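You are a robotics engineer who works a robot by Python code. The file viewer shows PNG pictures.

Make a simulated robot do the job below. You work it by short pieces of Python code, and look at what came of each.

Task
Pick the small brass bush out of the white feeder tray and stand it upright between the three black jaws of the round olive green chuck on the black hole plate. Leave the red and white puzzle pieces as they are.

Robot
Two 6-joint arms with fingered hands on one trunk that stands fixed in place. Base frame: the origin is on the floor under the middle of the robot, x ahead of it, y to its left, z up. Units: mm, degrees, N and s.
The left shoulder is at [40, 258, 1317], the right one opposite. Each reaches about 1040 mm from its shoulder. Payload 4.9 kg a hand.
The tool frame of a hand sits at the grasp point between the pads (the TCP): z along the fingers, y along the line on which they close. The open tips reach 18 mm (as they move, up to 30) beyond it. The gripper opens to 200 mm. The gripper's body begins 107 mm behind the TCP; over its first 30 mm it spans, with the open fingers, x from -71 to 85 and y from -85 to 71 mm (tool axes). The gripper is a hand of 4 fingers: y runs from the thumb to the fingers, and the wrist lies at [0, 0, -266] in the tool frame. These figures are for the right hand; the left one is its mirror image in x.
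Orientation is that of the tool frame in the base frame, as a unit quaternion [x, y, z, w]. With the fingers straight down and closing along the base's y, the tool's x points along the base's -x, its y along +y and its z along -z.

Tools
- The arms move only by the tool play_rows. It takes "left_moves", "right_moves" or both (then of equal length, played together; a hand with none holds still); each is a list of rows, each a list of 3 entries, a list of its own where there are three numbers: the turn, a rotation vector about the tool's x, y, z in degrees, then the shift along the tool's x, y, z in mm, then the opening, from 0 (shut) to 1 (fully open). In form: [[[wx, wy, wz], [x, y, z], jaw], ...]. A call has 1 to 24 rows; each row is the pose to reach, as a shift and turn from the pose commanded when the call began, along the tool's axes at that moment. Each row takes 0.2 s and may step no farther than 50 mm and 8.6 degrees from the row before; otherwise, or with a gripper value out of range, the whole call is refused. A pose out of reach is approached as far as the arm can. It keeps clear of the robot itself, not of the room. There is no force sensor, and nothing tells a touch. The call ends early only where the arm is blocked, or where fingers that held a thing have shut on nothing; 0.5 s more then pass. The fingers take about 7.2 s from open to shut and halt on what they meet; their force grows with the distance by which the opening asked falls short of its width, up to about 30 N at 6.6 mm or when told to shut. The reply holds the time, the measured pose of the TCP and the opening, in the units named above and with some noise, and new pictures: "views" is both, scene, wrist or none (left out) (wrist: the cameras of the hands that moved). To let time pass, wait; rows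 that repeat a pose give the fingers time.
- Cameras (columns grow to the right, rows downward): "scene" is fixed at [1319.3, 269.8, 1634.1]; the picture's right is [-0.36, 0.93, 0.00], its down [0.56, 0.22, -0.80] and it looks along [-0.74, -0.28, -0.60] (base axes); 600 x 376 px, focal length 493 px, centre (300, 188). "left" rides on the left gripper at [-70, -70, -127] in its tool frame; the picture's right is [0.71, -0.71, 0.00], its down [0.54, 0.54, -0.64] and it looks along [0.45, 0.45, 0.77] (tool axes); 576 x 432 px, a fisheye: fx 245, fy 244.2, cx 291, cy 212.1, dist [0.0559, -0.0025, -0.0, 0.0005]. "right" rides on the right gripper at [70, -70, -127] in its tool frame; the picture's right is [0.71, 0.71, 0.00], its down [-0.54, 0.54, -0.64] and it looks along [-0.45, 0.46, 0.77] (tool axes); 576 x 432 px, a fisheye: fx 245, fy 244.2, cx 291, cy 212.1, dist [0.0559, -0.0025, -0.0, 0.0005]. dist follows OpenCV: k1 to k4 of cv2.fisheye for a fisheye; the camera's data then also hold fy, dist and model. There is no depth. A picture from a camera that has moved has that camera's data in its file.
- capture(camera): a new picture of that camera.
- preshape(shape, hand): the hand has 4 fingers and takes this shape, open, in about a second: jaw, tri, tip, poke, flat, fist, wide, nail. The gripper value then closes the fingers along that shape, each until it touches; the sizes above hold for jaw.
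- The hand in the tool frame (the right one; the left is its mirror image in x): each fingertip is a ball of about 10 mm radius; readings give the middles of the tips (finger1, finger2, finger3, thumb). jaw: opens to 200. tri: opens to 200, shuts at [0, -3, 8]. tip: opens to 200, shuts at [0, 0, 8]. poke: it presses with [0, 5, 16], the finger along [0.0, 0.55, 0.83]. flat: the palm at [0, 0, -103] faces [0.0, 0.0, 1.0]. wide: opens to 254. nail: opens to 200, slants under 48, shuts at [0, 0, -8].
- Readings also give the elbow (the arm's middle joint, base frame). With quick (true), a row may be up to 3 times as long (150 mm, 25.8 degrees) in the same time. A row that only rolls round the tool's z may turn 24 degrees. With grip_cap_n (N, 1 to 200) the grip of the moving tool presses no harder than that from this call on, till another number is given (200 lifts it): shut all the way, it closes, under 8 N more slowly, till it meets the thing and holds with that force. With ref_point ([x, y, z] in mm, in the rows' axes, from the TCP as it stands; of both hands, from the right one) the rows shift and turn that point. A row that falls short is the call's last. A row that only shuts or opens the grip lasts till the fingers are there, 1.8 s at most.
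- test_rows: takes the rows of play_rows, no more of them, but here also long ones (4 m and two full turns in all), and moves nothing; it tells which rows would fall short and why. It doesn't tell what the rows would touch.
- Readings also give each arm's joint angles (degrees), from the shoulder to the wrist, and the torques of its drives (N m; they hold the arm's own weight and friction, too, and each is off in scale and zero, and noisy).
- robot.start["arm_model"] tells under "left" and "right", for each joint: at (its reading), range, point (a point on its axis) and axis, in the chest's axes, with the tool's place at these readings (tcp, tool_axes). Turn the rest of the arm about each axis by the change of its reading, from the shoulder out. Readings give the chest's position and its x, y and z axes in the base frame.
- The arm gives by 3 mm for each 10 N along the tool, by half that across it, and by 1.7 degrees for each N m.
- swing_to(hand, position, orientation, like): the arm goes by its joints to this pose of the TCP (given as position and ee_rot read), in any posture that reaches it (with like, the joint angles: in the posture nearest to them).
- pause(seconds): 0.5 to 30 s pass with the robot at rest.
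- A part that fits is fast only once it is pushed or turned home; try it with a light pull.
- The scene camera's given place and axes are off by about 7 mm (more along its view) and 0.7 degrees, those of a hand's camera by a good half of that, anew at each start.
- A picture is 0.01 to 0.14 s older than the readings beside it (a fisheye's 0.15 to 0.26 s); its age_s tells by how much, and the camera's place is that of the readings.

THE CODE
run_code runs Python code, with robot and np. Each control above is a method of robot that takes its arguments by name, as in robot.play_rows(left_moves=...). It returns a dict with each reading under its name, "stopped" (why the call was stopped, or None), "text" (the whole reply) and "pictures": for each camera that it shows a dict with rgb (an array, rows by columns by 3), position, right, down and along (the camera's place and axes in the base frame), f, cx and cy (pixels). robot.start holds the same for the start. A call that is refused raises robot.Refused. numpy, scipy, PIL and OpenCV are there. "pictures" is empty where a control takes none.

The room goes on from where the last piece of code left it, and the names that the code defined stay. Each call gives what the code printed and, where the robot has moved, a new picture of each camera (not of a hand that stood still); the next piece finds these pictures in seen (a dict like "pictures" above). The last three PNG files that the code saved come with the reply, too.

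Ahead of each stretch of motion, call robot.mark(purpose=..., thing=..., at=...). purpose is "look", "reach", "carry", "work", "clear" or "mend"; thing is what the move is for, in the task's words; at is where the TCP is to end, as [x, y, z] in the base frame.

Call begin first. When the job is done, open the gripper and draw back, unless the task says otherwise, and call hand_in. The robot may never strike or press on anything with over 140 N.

Request:
begin()

```text
The code runs in /workdir/runs/start0.
clock: 0.0
left_position: [443.6, 405.7, 1149.2]
left_ee_rot: [0.0, 1.0, 0.0, 0.001]
left_finger_gap: 199.9
left_shape: jaw
left_fingertips: [[-110.3, 0.2, 7.8], [-0.1, 110.4, 7.6], [110.3, 0.0, 8.0], [-0.2, -110.0, 7.6]]
left_joint angles: [-5.5, 132.6, 0.0, 120.3, -75.5, 76.6, -87.3]
left_joint torques: [14.48, 14.39, -0.64, -7.22, 0.09, 0.09, -0.04]
left_elbow: [98.5, 531.7, 1565.8]
right_position: [441.7, -502.1, 1148.5]
right_ee_rot: [0.225, 0.974, 0.0, 0.0]
right_finger_gap: 199.9
right_shape: jaw
right_fingertips: [[109.2, 0.3, 8.1], [0.4, 108.6, 8.0], [-109.0, -0.4, 7.6], [-0.7, -109.3, 7.1]]
right_joint angles: [8.4, 98.8, 0.0, 113.0, -117.2, 115.7, 100.3]
right_joint torques: [13.22, 20.24, -0.39, -2.2, -0.05, 0.43, 0.4]
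right_elbow: [63.7, -627.5, 1377.9]
chest position: [0.7, 0.9, 1316.3]
chest axes: [[1.0, 0.0, 0.0], [0.0, 1.0, 0.0], [0.0, 0.0, 1.0]]
at 0 s; pictures: scene, right, left
```

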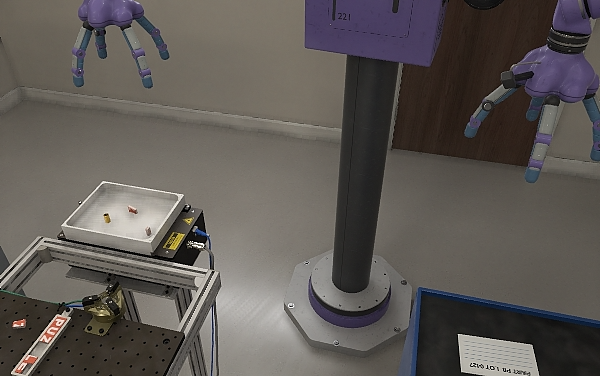

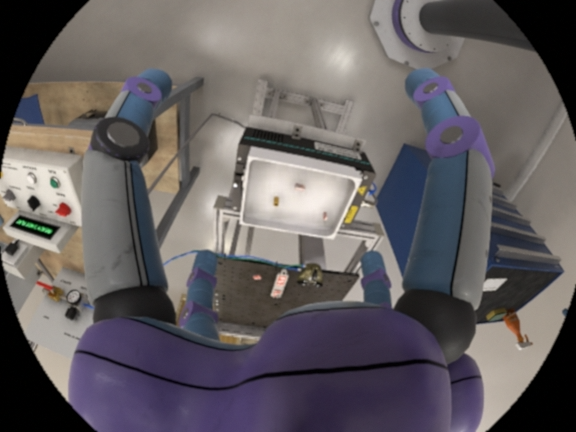

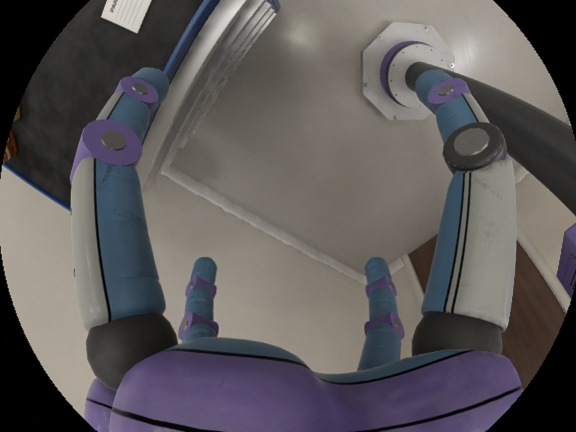

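```python
from PIL import Image
import cv2, json
s=robot.start
print(s.keys())
for k,p in s['pictures'].items():
    print(k,{a:b for a,b in p.items() if a!='rgb'})
print(s['arm_model'])
def crop(p,box,sc,name):
    im=Image.fromarray(p['rgb'] if isinstance(p,dict) else p).crop(box)
    im.resize((im.width*sc,im.height*sc),Image.BICUBIC).save(name)
crop(s['pictures']['scene'],(0,160,240,376),5,'a.png')
crop(s['pictures']['right'],(200,120,400,330),5,'b.png')
```

```text
dict_keys(['stopped', 'text', 'clock', 'left_position', 'left_ee_rot', 'left_finger_gap', 'left_shape', 'left_fingertips', 'left_joint angles', 'left_joint torques', 'left_elbow', 'right_position', 'right_ee_rot', 'right_finger_gap', 'right_shape', 'right_fingertips', 'right_joint angles', 'right_joint torques', 'right_elbow', 'chest position', 'chest axes', 'pictures', 'arm_model'])
scene {'position': array([1319.3,  269.8, 1634.1]), 'right': array([-0.3569,  0.9342,  0.    ]), 'down': array([ 0.5635,  0.2153, -0.7975]), 'along': array([-0.745 , -0.2846, -0.6033]), 'f': 493.1, 'cx': 300.0, 'cy': 188.0, 'age_s': 0.1}
right {'position': array([ 348.9, -534.4, 1274.7]), 'right': array([-0.3248,  0.9458,  0.0012]), 'down': array([0.7251, 0.2482, 0.6425]), 'along': array([ 0.6073,  0.2095, -0.7664]), 'f': 245.0, 'cx': 291.0, 'cy': 212.1, 'fy': 244.2, 'dist': array([ 0.0559, -0.0025, -0.    ,  0.0005]), 'model': 'fisheye', 'age_s': 0.236}
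left {'position': array([ 513.1,  335.2, 1275.9]), 'right': array([-7.062e-01, -7.080e-01, -4.000e-04]), 'down': array([-0.542 ,  0.5404,  0.6436]), 'along': array([-0.4555,  0.4547, -0.7653]), 'f': 245.0, 'cx': 291.0, 'cy': 212.1, 'fy': 244.2, 'dist': array([ 0.0559, -0.0025, -0.    ,  0.0005]), 'model': 'fisheye', 'age_s': 0.221}
{'left': {'at': [-5.55, 132.65, 0.0, 120.33, -75.49, 76.6, -87.34], 'range': [[-66.0, 170.0], [-23.0, 147.0], [0.0, 0.0], [2.0, 144.0], [-164.0, 164.0], [-164.0, 164.0], [-172.0, 172.0]], 'point': [[40.0, 181.6, 0.0], [40.0, 258.1, 0.0], [47.3, 340.4, 75.5], [97.1, 532.6, 248.5], [220.5, 506.1, 211.9], [444.0, 405.6, 97.2], [444.0, 405.6, 42.2]], 'axis': [[0.0, -1.0, 0.0], [0.9953, 0.0, -0.0967], [0.0, 0.0, 0.0], [-0.0711, 0.6775, -0.7321], [-0.826, 0.3715, 0.424], [0.0402, 0.865, 0.5002], [0.0, 0.0, 1.0]], 'slides': [False, False, False, False, False, False, False], 'tcp': [444.0, 405.6, -168.5], 'tool_axes': [[-1.0, 0.0, 0.0], [0.0, 1.0, 0.0], [0.0, 0.0, -1.0]]}, 'right': {'at': [8.36, 98.77, 0.0, 113.03, -117.17, 115.69, 100.26], 'range': [[-66.0, 170.0], [-23.0, 147.0], [0.0, 0.0], [2.0, 144.0], [-164.0, 164.0], [-164.0, 164.0], [-172.0, 172.0]], 'point': [[40.0, -181.7, 0.0], [40.0, -258.1, 0.0], [37.5, -368.8, 16.9], [64.1, -626.9, 61.1], [193.2, -607.5, 77.0], [441.8, -502.9, 97.3], [441.8, -502.9, 42.3]], 'axis': [[0.0, -1.0, 0.0], [-0.9894, 0.0, -0.1455], [0.0, 0.0, 0.0], [-0.1438, 0.1525, 0.9778], [0.9192, 0.3867, 0.0748], [0.2341, 0.8337, -0.5001], [-0.0001, 0.0002, -1.0]], 'slides': [False, False, False, False, False, False, False], 'tcp': [441.8, -502.8, -168.4], 'tool_axes': [[-0.8991, 0.4377, 0.0002], [0.4377, 0.8991, 0.0001], [-0.0001, 0.0002, -1.0]]}}
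at 0 s; pictures: a.png, b.png
```

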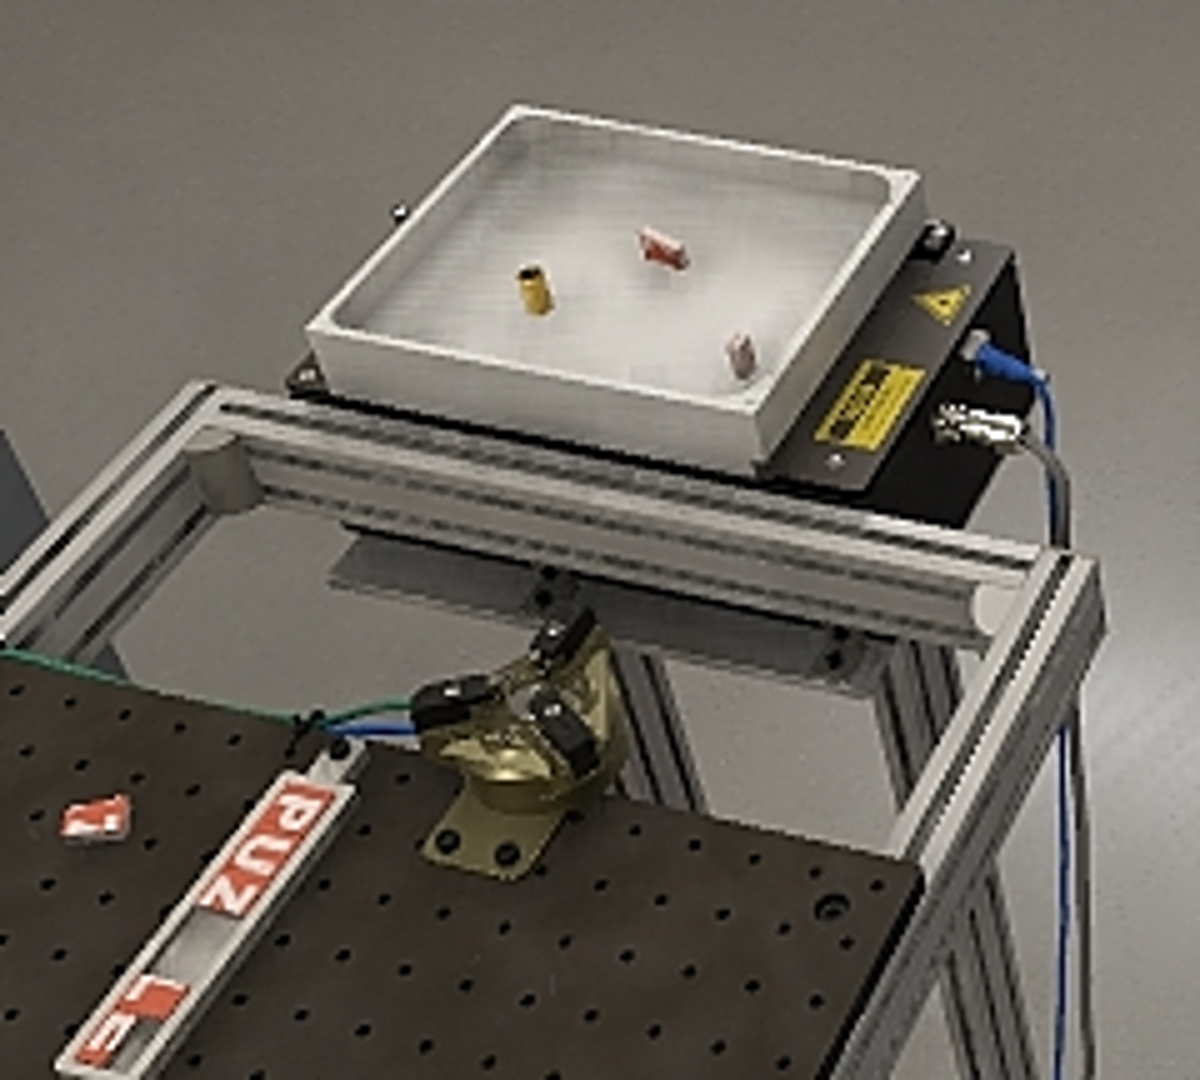

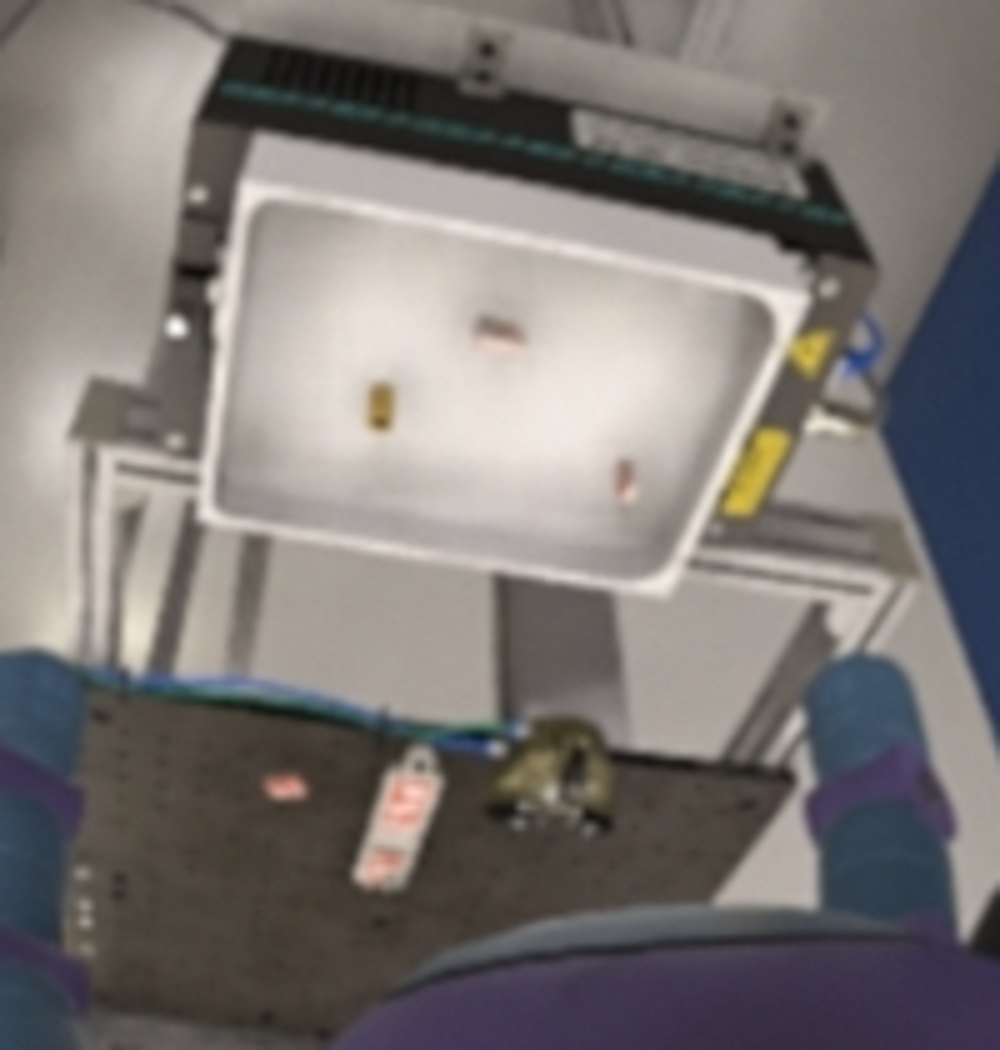

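```python
from scipy.spatial.transform import Rotation as Rot
def ray(p,u,v):
    if p.get('model')=='fisheye':
        K=np.array([[p['f'],0,p['cx']],[0,p['fy'],p['cy']],[0,0,1.]])
        x,y=cv2.fisheye.undistortPoints(np.array([[[u,v]]],float),K,np.array(p['dist'],float))[0,0]
    else:
        x,y=(u-p['cx'])/p['f'],(v-p['cy'])/p['f']
    d=p['right']*x+p['down']*y+p['along']
    return np.array(p['position'],float),d/np.linalg.norm(d)
def proj(p,X):
    X=np.atleast_2d(X)-p['position']
    c=np.stack([X@p['right'],X@p['down'],X@p['along']],1)
    if p.get('model')=='fisheye':
        r=np.hypot(c[:,0],c[:,1]); th=np.arctan2(r,c[:,2]);k=p['dist']
        td=th*(1+k[0]*th**2+k[1]*th**4+k[2]*th**6+k[3]*th**8)
        return np.stack([p['cx']+p['f']*td*c[:,0]/r,p['cy']+p['fy']*td*c[:,1]/r],1)
    return np.stack([p['cx']+p['f']*c[:,0]/c[:,2],p['cy']+p['f']*c[:,1]/c[:,2]],1)
def tri(rs):
    A=np.zeros((3,3));b=np.zeros(3)
    for o,d in rs:
        M=np.eye(3)-np.outer(d,d);A+=M;b+=M@o
    X=np.linalg.solve(A,b)
    return X.round(1),[round(float(np.linalg.norm(np.cross(X-o,d))),1) for o,d in rs]
def onz(p,u,v,z):
    o,d=ray(p,u,v);return (o+d*(z-o[2])/d[2]).round(1)
def avg(cam,n=6):
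    ps=[robot.capture(camera=cam)['pictures'][cam] for i in range(n)]
    p=dict(ps[-1]);p['rgb']=np.mean([q['rgb'] for q in ps],0).round().astype(np.uint8)
    for k in('position','right','down','along'):p[k]=np.mean([q[k] for q in ps],0)
    return p
S0=avg('scene');R0=avg('right')
def A(u,v):return ray(S0,u/5-.5,160+v/5-.5)
def B(u,v):return ray(R0,200+u/5-.5,120+v/5-.5)
for n,a,b in [('bush',(535,292),(380,407)),('p1',(663,248),(498,332)),('p2',(741,355),(625,478)),('c1',(515,103),(243,180)),('c2',(920,172),(812,297)),('c3',(755,412),(668,596)),('c4',(307,328),(200,518)),('piece',(96,817),(285,787)),('chuck',(525,685),(555,808))]:
    print(n,tri([A(*a),B(*b)]))
crop(S0,(70,270,140,345),14,'a.png');crop(S0,(90,195,160,245),14,'b.png');crop(R0,(285,250,335,300),18,'c.png')
```

```text
bush (array([ 652.1, -468.8,  874.2]), [5.3, 5.3])
p1 (array([ 601.5, -434.7,  872.8]), [4.5, 4.5])
p2 (array([ 653.9, -355.4,  873.1]), [3.2, 3.2])
c1 (array([ 556.1, -547.7,  898.1]), [7.0, 7.0])
c2 (array([ 530.8, -334.1,  896.4]), [1.8, 1.8])
c3 (array([ 698.8, -314.4,  890.6]), [2.2, 2.2])
c4 (array([ 724.9, -529.7,  890.7]), [7.2, 7.2])
piece (array([ 952.8, -439.2,  859.4]), [5.4, 5.4])
chuck (array([ 864.9, -302.7,  897.5]), [2.2, 2.2])
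at 0 s; pictures: a.png, b.png, c.png
```

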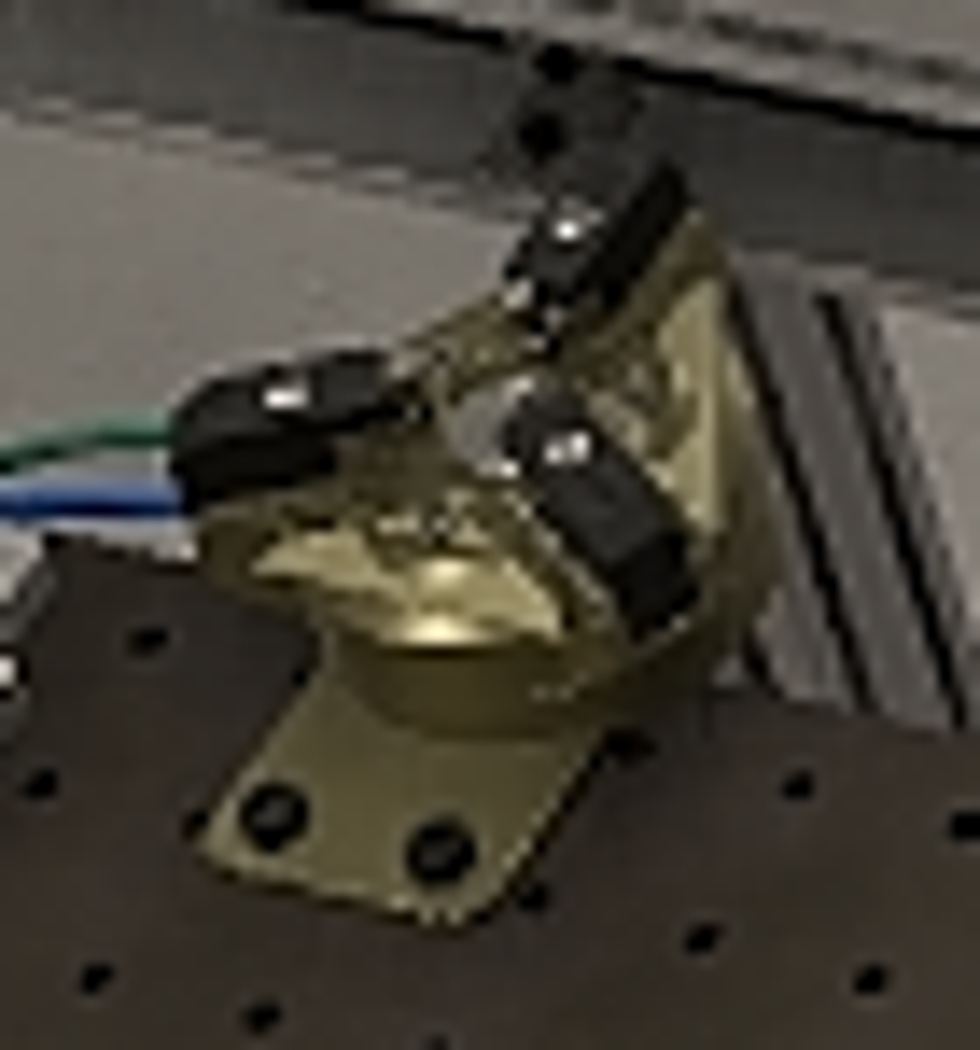

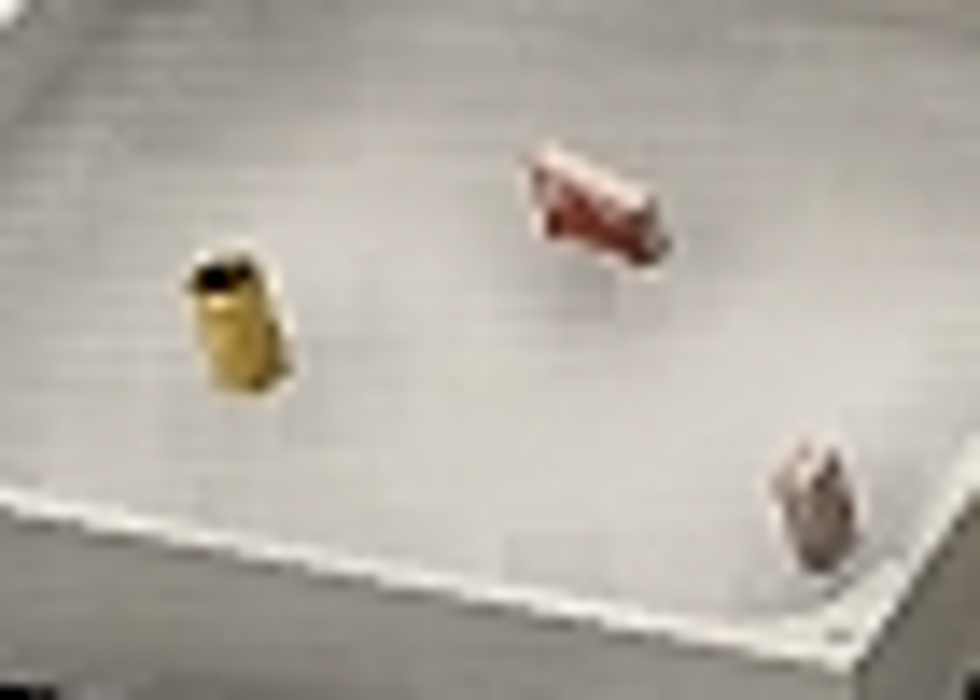

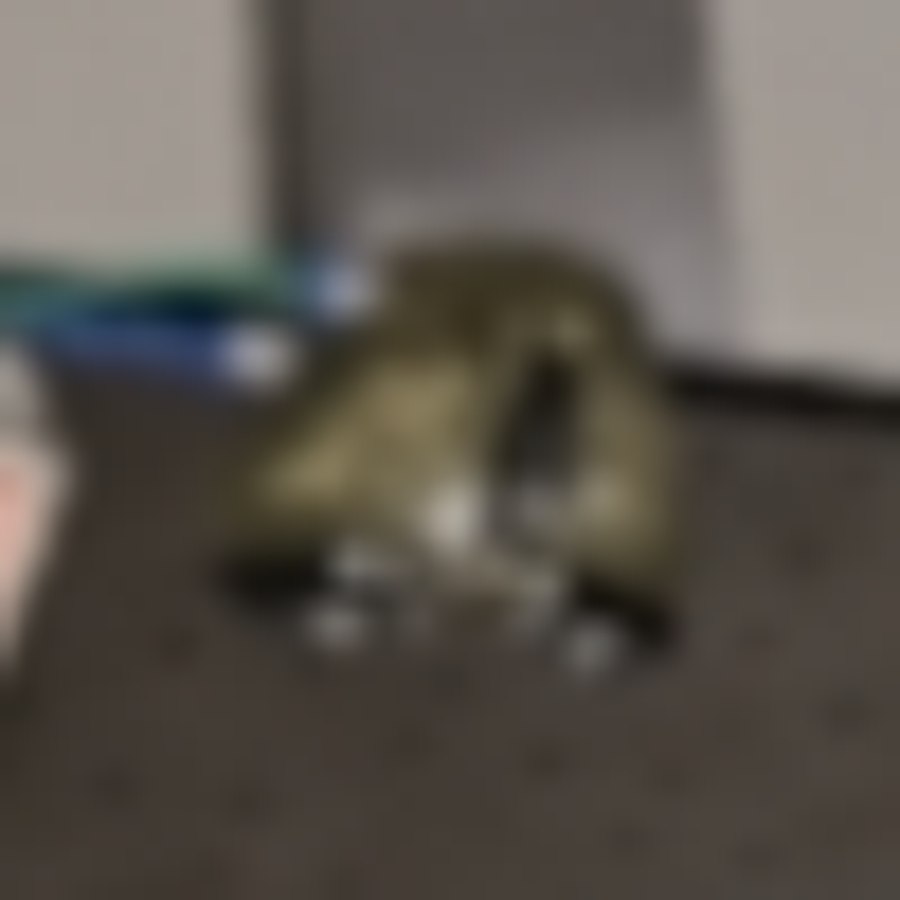

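```python
cmdP=np.array([441.8,-502.6,1148.6]);cmdR=Rot.from_quat(s['right_ee_rot'])
def ori(az,tilt):
    # fingers lean forward by tilt toward azimuth az; closing line stays level
    return Rot.from_euler('z',az,degrees=True)*Rot.from_euler('y',-tilt,degrees=True)*Rot.from_quat([0,1,0,0])
def row(P,R,j):
    return [list(map(float,(cmdR.inv()*R).as_rotvec(degrees=True))),list(map(float,cmdR.inv().apply(np.array(P,float)-cmdP))),float(j)]
print(ori(-10,18).as_matrix().round(2))
for az,t in [(-3,0),(-3,14),(-3,17),(-12,18),(-12,20),(-20,20),(-12,24)]:
    r=robot.test_rows(right_moves=[row([652,-469,890],ori(az,t),1),row([652,-469,960],ori(az,t),1),row([863,-303,960],ori(az,t),1),row([863,-303,918],ori(az,t),1)])
    print(az,t,r['text'])
```

```text
[[-0.94  0.17  0.3 ]
 [ 0.17  0.98 -0.05]
 [-0.31  0.   -0.95]]
-3 0 right hand would fall short: row 1, 2, 3, 4 (row 1: joint 2 at its end (1 is at the shoulder); short by 109.0 mm and 8.0 degrees; no clear posture reaches the last pose from here; it does with the tool turned by [-2.0, -30.0, 0.0] degrees about the base axes)
right fingertips at the last pose, as now bent (base frame): [[754.0, -297.0, 910.0], [868.0, -194.0, 910.0], [972.0, -308.0, 910.0], [857.0, -413.0, 910.0]]
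-3 14 right hand would fall short: row 1, 2, 3, 4 (row 1: joint 2 at its end (1 is at the shoulder); short by 50.0 mm and 4.0 degrees; another posture of the arm reaches the last pose)
right fingertips at the last pose, as now bent (base frame): [[759.0, -297.0, 884.0], [870.0, -194.0, 910.0], [970.0, -308.0, 936.0], [859.0, -413.0, 910.0]]
-3 17 right hand would fall short: row 1, 2, 3, 4 (row 1: joint 2 at its end (1 is at the shoulder); short by 38.0 mm and 3.0 degrees; another posture of the arm reaches the last pose)
right fingertips at the last pose, as now bent (base frame): [[761.0, -298.0, 878.0], [871.0, -194.0, 910.0], [969.0, -308.0, 942.0], [859.0, -413.0, 910.0]]
-12 18 right hand would fall short: row 1, 2, 3, 4 (row 1: joint 2 at its end (1 is at the shoulder); short by 49.0 mm and 3.0 degrees; another posture of the arm reaches the last pose)
right fingertips at the last pose, as now bent (base frame): [[764.0, -282.0, 876.0], [888.0, -197.0, 910.0], [967.0, -325.0, 944.0], [842.0, -411.0, 910.0]]
-12 20 right hand would fall short: row 1, 2, 3, 4 (row 1: joint 2 at its end (1 is at the shoulder); short by 43.0 mm and 3.0 degrees; another posture of the arm reaches the last pose)
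right fingertips at the last pose, as now bent (base frame): [[765.0, -282.0, 873.0], [888.0, -197.0, 910.0], [966.0, -325.0, 948.0], [843.0, -411.0, 910.0]]
-20 20 right hand would fall short: row 1, 2, 3, 4 (row 1: joint 2 at its end (1 is at the shoulder); short by 59.0 mm and 4.0 degrees; another posture of the arm reaches the last pose)
right fingertips at the last pose, as now bent (base frame): [[769.0, -269.0, 873.0], [903.0, -201.0, 910.0], [962.0, -339.0, 948.0], [828.0, -407.0, 910.0]]
-12 24 right hand would fall short: row 1, 2, 3, 4 (row 1: joint 2 at its end (1 is at the shoulder); short by 26.0 mm and 2.0 degrees; another posture of the arm reaches the last pose)
right fingertips at the last pose, as now bent (base frame): [[769.0, -283.0, 866.0], [888.0, -197.0, 910.0], [963.0, -324.0, 955.0], [843.0, -411.0, 910.0]]
at 0 s; pictures: scene
```

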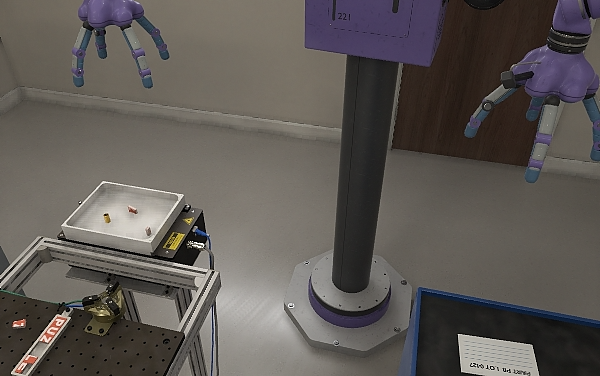

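```python
from scipy.optimize import least_squares
CH=np.array([0,0,1317.])
def fk(q,side='right',pts=False):
    m=s['arm_model'][side];R=np.eye(3);t=np.zeros(3);P=[]
    for i in range(7):
        a=np.array(m['axis'][i]);p=np.array(m['point'][i]);P.append(R@p+t+CH)
        if not a.any():continue
        Ri=Rot.from_rotvec(a/np.linalg.norm(a)*np.radians(q[i]-m['at'][i])).as_matrix()
        t=t+R@(p-Ri@p);R=R@Ri
    out=(R@np.array(m['tcp'])+t+CH,R@np.array(m['tool_axes']).T)
    return out+(P,) if pts else out
idx=[0,1,3,4,5,6]
def ik(P,R,q0,side='right'):
    rg=np.array(s['arm_model'][side]['range'])[idx];Rm=R.as_matrix()
    def f(x):
        q=np.zeros(7);q[idx]=x;p,r=fk(q,side)
        return np.r_[p-P,300*Rot.from_matrix(r@Rm.T).as_rotvec()]
    r=least_squares(f,np.clip(np.array(q0)[idx],rg[:,0]+.01,rg[:,1]-.01),bounds=(rg[:,0],rg[:,1]),max_nfev=60)
    q=np.zeros(7);q[idx]=r.x;return q,np.linalg.norm(r.fun)
def allik(P,R,side='right',n=20):
    rg=np.array(s['arm_model'][side]['range']);o=[];g=np.random.default_rng(0)
    for i in range(n):
        q,e=ik(np.array(P,float),R,g.uniform(rg[:,0],rg[:,1]),side)
        if e<.5 and not any(np.abs(q-x).max()<2 for x in o):o.append(q)
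    return o
np.set_printoptions(suppress=True,linewidth=160)
for n,P,R in [('start',cmdP,cmdR),('bush',[652,-469,890],ori(-10,18)),('chuck',[863,-303,918],ori(-10,18)),('bush30',[652,-469,890],ori(0,30)),('chuck30',[863,-303,918],ori(0,30))]:
    print(n)
    for q in allik(P,R):print('  ',q.round(0),'elbow',fk(q,pts=True)[2][3].round(0))
```

```text
start
   [   8.   99.    0.  113. -117.  116.  100.] elbow [  64. -627. 1379.]
   [   8.   99.    0.  113.  140. -116.   -3.] elbow [  64. -627. 1379.]
   [  19.   81.    0.  113.  146. -144.   17.] elbow [  90. -627. 1273.]
bush
   [  21.   29.    0.   90.   64. -115.  -43.] elbow [ 190. -438. 1025.]
chuck
   [ 61.   2.   0.  34. 151.  92.  71.] elbow [ 383. -274. 1168.]
   [ 61.   2.   0.  34.  26. -92. -54.] elbow [ 383. -274. 1168.]
bush30
   [ -56.  144.    0.   97. -150.    5. -159.] elbow [ 307. -479. 1458.]
   [ 11.  36.   0.  97.  63. -92. -58.] elbow [ 131. -479. 1029.]
   [-56. 144.   0.  97.  33.  -5.  23.] elbow [ 307. -479. 1458.]
chuck30
   [ 47.   4.   0.  56. 159.  87.  62.] elbow [ 336. -285. 1089.]
   [ 47.   4.   0.  56.  30. -87. -67.] elbow [ 336. -285. 1089.]
at 0 s; pictures: none, as the robot has not moved
```

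```python
robot.mark(purpose="reach",thing="small brass bush",at=[652,-469,890])
r=robot.preshape(shape="tip",hand="right");print(r['text'])
```

```text
clock: 0.9
left_position: [443.6, 405.7, 1149.1]
left_ee_rot: [0.0, 1.0, 0.0, 0.001]
left_finger_gap: 199.9
left_shape: jaw
left_fingertips: [[-110.3, 0.2, 7.8], [-0.1, 110.4, 7.6], [110.3, 0.0, 8.0], [-0.2, -110.0, 7.6]]
left_joint angles: [-5.6, 132.6, 0.0, 120.3, -75.5, 76.6, -87.3]
left_joint torques: [14.99, 14.14, -0.02, -7.41, 0.05, 0.01, -0.02]
left_elbow: [98.5, 531.7, 1565.8]
right_position: [441.7, -502.1, 1148.5]
right_ee_rot: [0.225, 0.974, 0.0, 0.0]
right_finger_gap: 199.9
right_shape: tip
right_fingertips: [[144.3, -0.3, -11.9], [0.4, 108.6, 8.0], [-145.0, 0.0, -11.7], [-0.7, -109.3, 7.1]]
right_joint angles: [8.4, 98.8, 0.0, 113.0, -117.2, 115.7, 100.3]
right_joint torques: [13.16, 20.42, 0.08, -2.14, -0.11, 0.37, 0.41]
right_elbow: [63.7, -627.5, 1377.9]
chest position: [0.7, 0.9, 1316.3]
chest axes: [[1.0, 0.0, 0.0], [0.0, 1.0, 0.0], [0.0, 0.0, 1.0]]
at 1 s; pictures: scene
```

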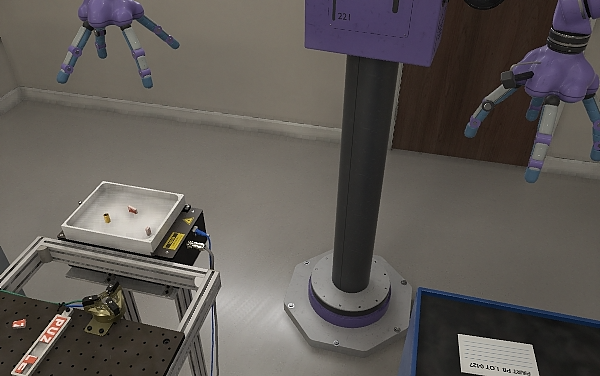

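```python
q0=np.array(r['right_joint angles'])
for P,R in [([640,-469,1020],ori(5,17)),([630,-469,1050],ori(5,17))]:
    print(P)
    for q in allik(P,R,n=40):
        print('  ',q.round(0),'elbow',fk(q,pts=True)[2][3].round(0))
    q1,e=ik(np.array(P,float),R,[21,29,0,90,64,-115,-43])
    for u in np.linspace(0,1,11):
        p,Rm,J=fk(q0+(q1-q0)*u,pts=True)
        d=np.array(P)-cmdP;d/=np.linalg.norm(d)
        print(round(u,1),p.round(0),Rm[:,2].round(2),J[3].round(0),round(np.linalg.norm(np.cross(p-cmdP,d))))
q=q1
for P,R in [([650,-469,890],ori(5,17)),([650,-469,970],ori(5,17)),([760,-380,975],ori(-3,17)),([863,-303,960],ori(-10,17)),([863,-303,915],ori(-10,17))]:
    q,e=ik(np.array(P,float),R,q);print(q.round(0),round(e,2),fk(q,pts=True)[2][3].round(0))
```

```text
[640, -469, 1020]
   [  30.   36.    0.   95.   90. -137.  -40.] elbow [ 218. -479. 1072.]
   [-39. 144.   0.  95. 150. -34. -82.] elbow [ 256. -478. 1530.]
   [-39. 144.   0.  95. -47.  34.  80.] elbow [ 256. -479. 1530.]
0.0 [ 442. -503. 1149.] [ 0. -0. -1.] [  64. -627. 1378.] 1
0.1 [ 519. -421. 1168.] [ 0.27  0.36 -0.89] [  69. -631. 1339.] 93
0.2 [ 591. -358. 1243.] [ 0.52  0.64 -0.56] [  77. -630. 1301.] 209
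0.3 [ 650. -353. 1350.] [ 0.71  0.69 -0.1 ] [  88. -626. 1263.] 315
0.4 [ 693. -418. 1435.] [0.84 0.46 0.28] [ 102. -616. 1227.] 385
0.5 [ 724. -523. 1452.] [0.91 0.07 0.4 ] [ 118. -603. 1193.] 409
0.6 [ 743. -614. 1387.] [ 0.93 -0.28  0.22] [ 136. -585. 1162.] 386
0.7 [ 745. -646. 1270.] [ 0.88 -0.44 -0.16] [ 155. -564. 1134.] 316
0.8 [ 725. -613. 1150.] [ 0.75 -0.36 -0.56] [ 176. -539. 1109.] 211
0.9 [ 685. -541. 1064.] [ 0.53 -0.16 -0.83] [ 197. -510. 1089.] 95
1.0 [ 640. -469. 1020.] [ 0.29  0.03 -0.96] [ 218. -479. 1072.] 0
[630, -469, 1050]
   [  31.   38.    0.   98.   97. -143.  -33.] elbow [ 220. -489. 1083.]
   [-34. 142.   0.  98. 147. -38. -79.] elbow [ 232. -489. 1541.]
   [-34. 142.   0.  98. -52.  38.  82.] elbow [ 232. -489. 1541.]
0.0 [ 442. -503. 1149.] [ 0. -0. -1.] [  64. -627. 1378.] 1
0.1 [ 519. -418. 1170.] [ 0.28  0.37 -0.89] [  69. -631. 1341.] 93
0.2 [ 591. -352. 1252.] [ 0.53  0.65 -0.54] [  77. -631. 1303.] 210
0.3 [ 648. -349. 1364.] [ 0.72  0.69 -0.08] [  88. -626. 1267.] 318
0.4 [ 690. -417. 1451.] [0.84 0.45 0.3 ] [ 101. -618. 1232.] 390
0.5 [ 720. -524. 1465.] [0.91 0.05 0.4 ] [ 117. -605. 1199.] 411
0.6 [ 738. -612. 1397.] [ 0.93 -0.3   0.2 ] [ 135. -589. 1169.] 381
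0.7 [ 738. -639. 1280.] [ 0.88 -0.43 -0.2 ] [ 155. -569. 1142.] 304
0.8 [ 715. -601. 1165.] [ 0.74 -0.33 -0.59] [ 176. -545. 1119.] 195
0.9 [ 673. -532. 1087.] [ 0.52 -0.13 -0.85] [ 198. -518. 1099.] 84
1.0 [ 630. -469. 1050.] [ 0.29  0.03 -0.96] [ 220. -489. 1083.] 0
[  22.   31.    0.   88.   70. -114.  -58.] 0.0 [ 190. -451. 1033.]
[  27.   34.    0.   92.   81. -127.  -48.] 0.0 [ 211. -466. 1056.]
[  44.   13.    0.   73.   55. -124.  -48.] 0.0 [ 315. -343. 1077.]
[ 64.   3.   0.  36.  29. -99. -52.] 0.0 [ 389. -275. 1182.]
[ 63.   2.   0.  30.  26. -91. -55.] 0.0 [ 388. -274. 1179.]
at 1 s; pictures: none, as the robot has not moved
```

```python
P=np.array([648,-452,1010.]);R=ori(3,17)
sol=allik(P,R,n=40);print([q.round(0) for q in sol])
q1,e=ik(P,R,[30,36,0,95,90,-137,-40])
if len(sol)==1:
    robot.mark(purpose="reach",thing="small brass bush",at=P.tolist())
    try:
        r=robot.swing_to(hand="right",position=P.tolist(),orientation=R.as_quat().tolist(),like=q1.tolist())
        print(r['text']);cmdP=P;cmdR=R
    except robot.Refused as ex:print('refused',ex)
```

```text
[array([ 30.,  32.,   0.,  95., 162., 137.,  38.]), array([  30.,   32.,    0.,   95.,   86., -137.,  -38.])]
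at 1 s; pictures: none, as the robot has not moved
```

```python
robot.mark(purpose="reach",thing="small brass bush",at=P.tolist())
try:
    r=robot.swing_to(hand="right",position=P.tolist(),orientation=R.as_quat().tolist(),like=q1.tolist())
    print(r['text']);cmdP=P;cmdR=R
except robot.Refused as ex:print('refused',ex)
```

```text
clock: 10.5
left_position: [443.6, 405.8, 1149.1]
left_ee_rot: [0.0, 1.0, 0.0, 0.001]
left_finger_gap: 200.0
left_shape: jaw
left_fingertips: [[-110.3, 0.2, 7.8], [-0.1, 110.4, 7.6], [110.3, 0.0, 8.0], [-0.2, -110.0, 7.6]]
left_joint angles: [-5.5, 132.6, 0.0, 120.3, -75.5, 76.6, -87.3]
left_joint torques: [14.43, 14.14, 0.15, -7.67, 0.02, 0.1, -0.04]
left_elbow: [98.5, 531.7, 1565.8]
right_position: [648.2, -453.0, 1010.4]
right_ee_rot: [-0.027, 0.989, 0.004, 0.146]
right_finger_gap: 199.9
right_shape: tip
right_fingertips: [[146.3, 0.9, -13.1], [0.4, 108.6, 8.0], [-146.3, -0.3, -13.0], [-0.7, -109.3, 7.1]]
right_joint angles: [30.3, 32.4, 0.0, 95.0, 86.3, -137.5, -37.8]
right_joint torques: [23.16, 11.61, 0.03, 8.87, -0.08, 0.5, 0.39]
right_elbow: [226.4, -457.6, 1061.3]
chest position: [0.8, 1.0, 1316.3]
chest axes: [[1.0, 0.0, -0.0001], [0.0, 1.0, -0.0001], [0.0001, 0.0001, 1.0]]
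at 11 s; pictures: scene, right
```

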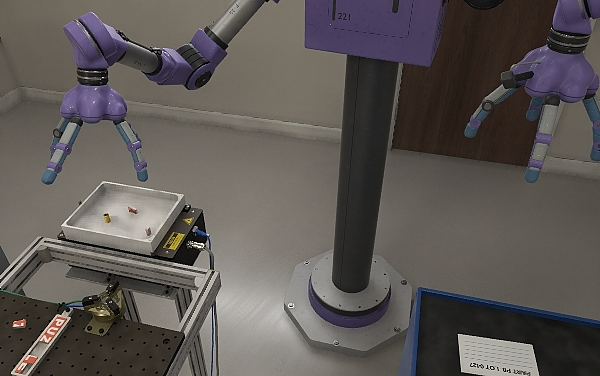

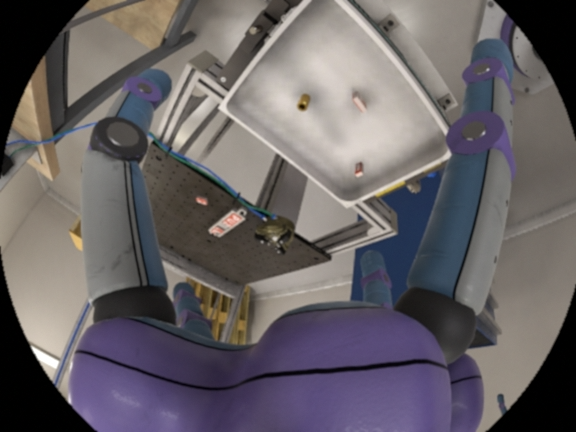

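```python
r1=r
S1=avg('scene');R1=avg('right')
print({k:R1[k] for k in('position','right','down','along')})
crop(R1,(190,0,470,280),4,'a.png');crop(R1,(283,82,323,122),20,'b.png');crop(R1,(245,205,305,265),16,'c.png')
```

```text
{'position': array([ 548.6, -526.5, 1110.8]), 'right': array([-0.7157,  0.6673, -0.2063]), 'down': array([0.2993, 0.5599, 0.7727]), 'along': array([ 0.6311,  0.4912, -0.6004])}
at 11 s; pictures: a.png, b.png, c.png
```

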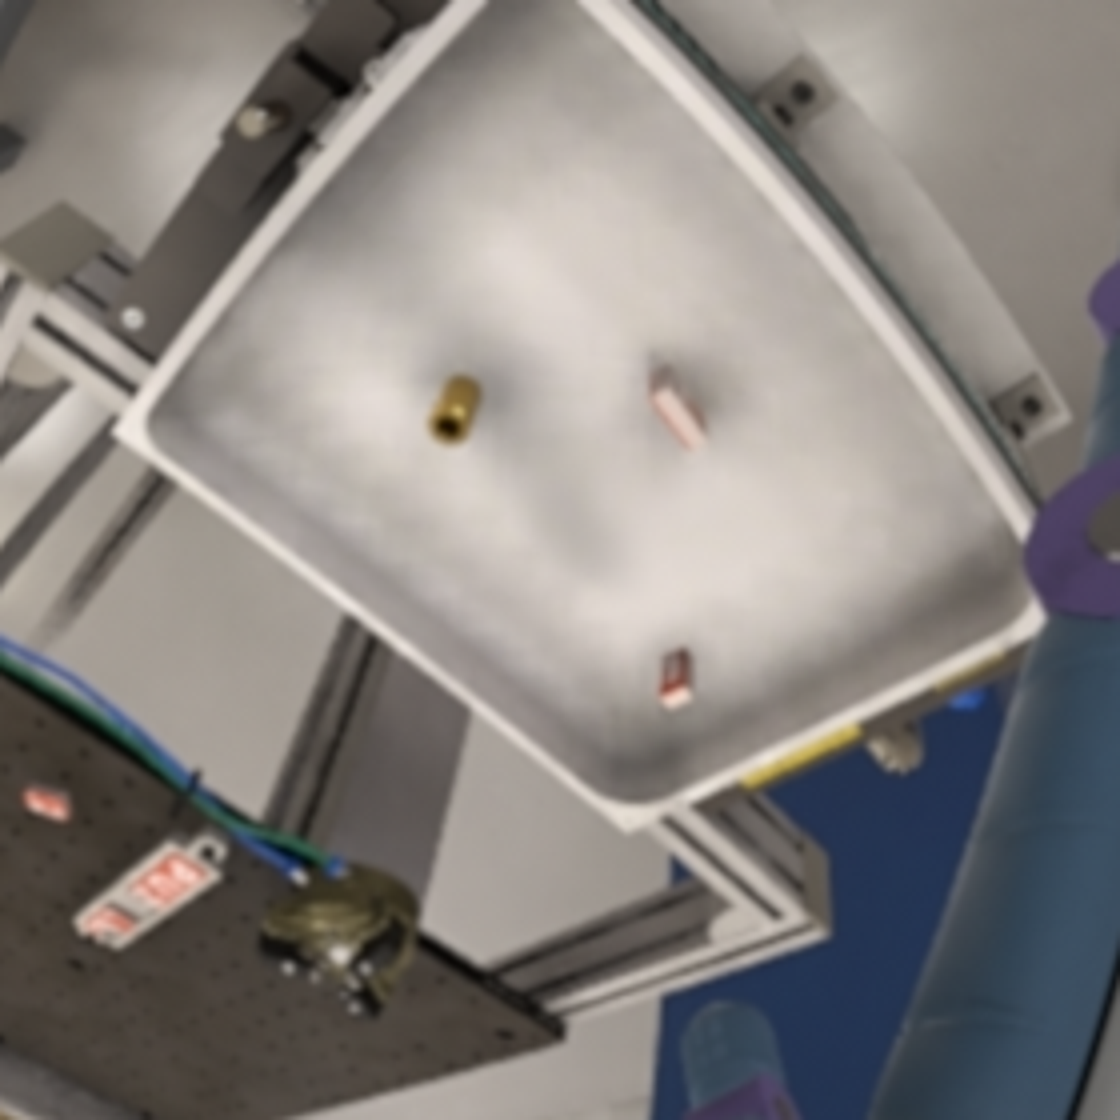

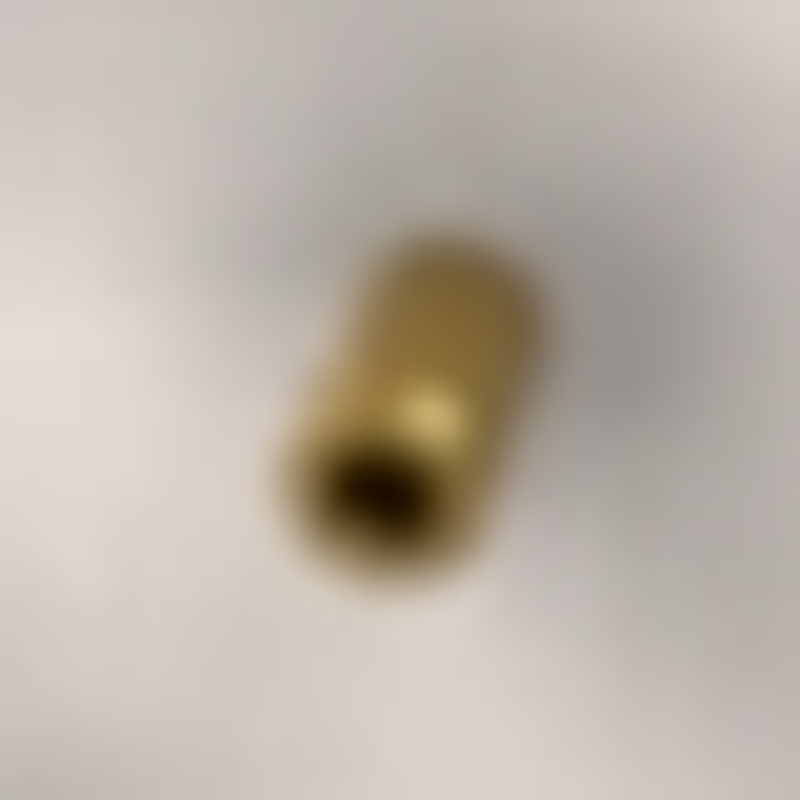

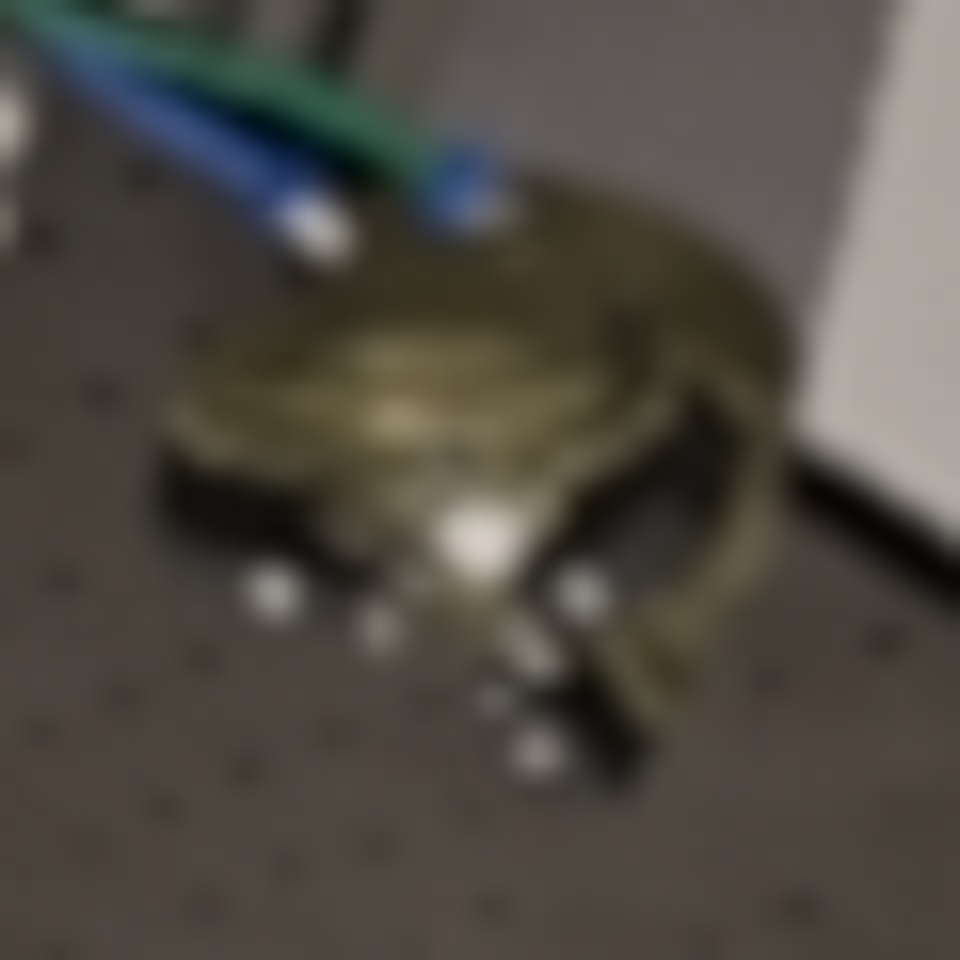

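```python
from PIL import ImageDraw
def sph(p,C,rad):
    d=C-p['position'];L=np.linalg.norm(d);d=d/L;a=np.cross(d,[.3,.2,1]);a/=np.linalg.norm(a);b=np.cross(d,a)
    t=np.linspace(0,2*np.pi,40)[:,None];rr=rad*L/np.sqrt(L*L-rad*rad)
    return proj(p,C+rr*(np.cos(t)*a+np.sin(t)*b))
def tile(p,c,h,sc,curves=(),gam=1):
    u,v=int(round(c[0])),int(round(c[1]))
    a=(255*(p['rgb']/255.)**gam).astype(np.uint8)
    im=Image.fromarray(a).crop((u-h,v-h,u+h,v+h)).resize((2*h*sc,2*h*sc),Image.BICUBIC);d=ImageDraw.Draw(im)
    for cv in curves:
        for x,y in np.atleast_2d(cv):
            X,Y=(x-u+h+.5)*sc,(y-v+h+.5)*sc;d.ellipse((X-1.2,Y-1.2,X+1.2,Y+1.2),fill=(255,0,0))
    d.text((3,3),f"{u-h},{v-h} x{sc}",fill=(255,255,0))
    return im
def sheet(ims,n,name):
    w,h=ims[0].size;o=Image.new('RGB',(w*n,h*((len(ims)+n-1)//n)))
    for i,m in enumerate(ims):o.paste(m,(w*(i%n),h*(i//n)))
    o.save(name)
def tips(r,side='right'):return np.array(r[side+'_position'])+Rot.from_quat(r[side+'_ee_rot']).apply(np.array(r[side+'_fingertips']))
sheet([tile(R1,proj(R1,C)[0],30,8,[sph(R1,C,10)]) for C in tips(r1)],2,'a.png')
sheet([tile(p,proj(p,C)[0],15,10,[sph(p,C,10)]) for p,T in [(S0,tips(s)),(S1,tips(r1)),(S1,tips(r1,'left'))] for C in T],4,'b.png')
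```

```text
at 11 s; pictures: a.png, b.png
```

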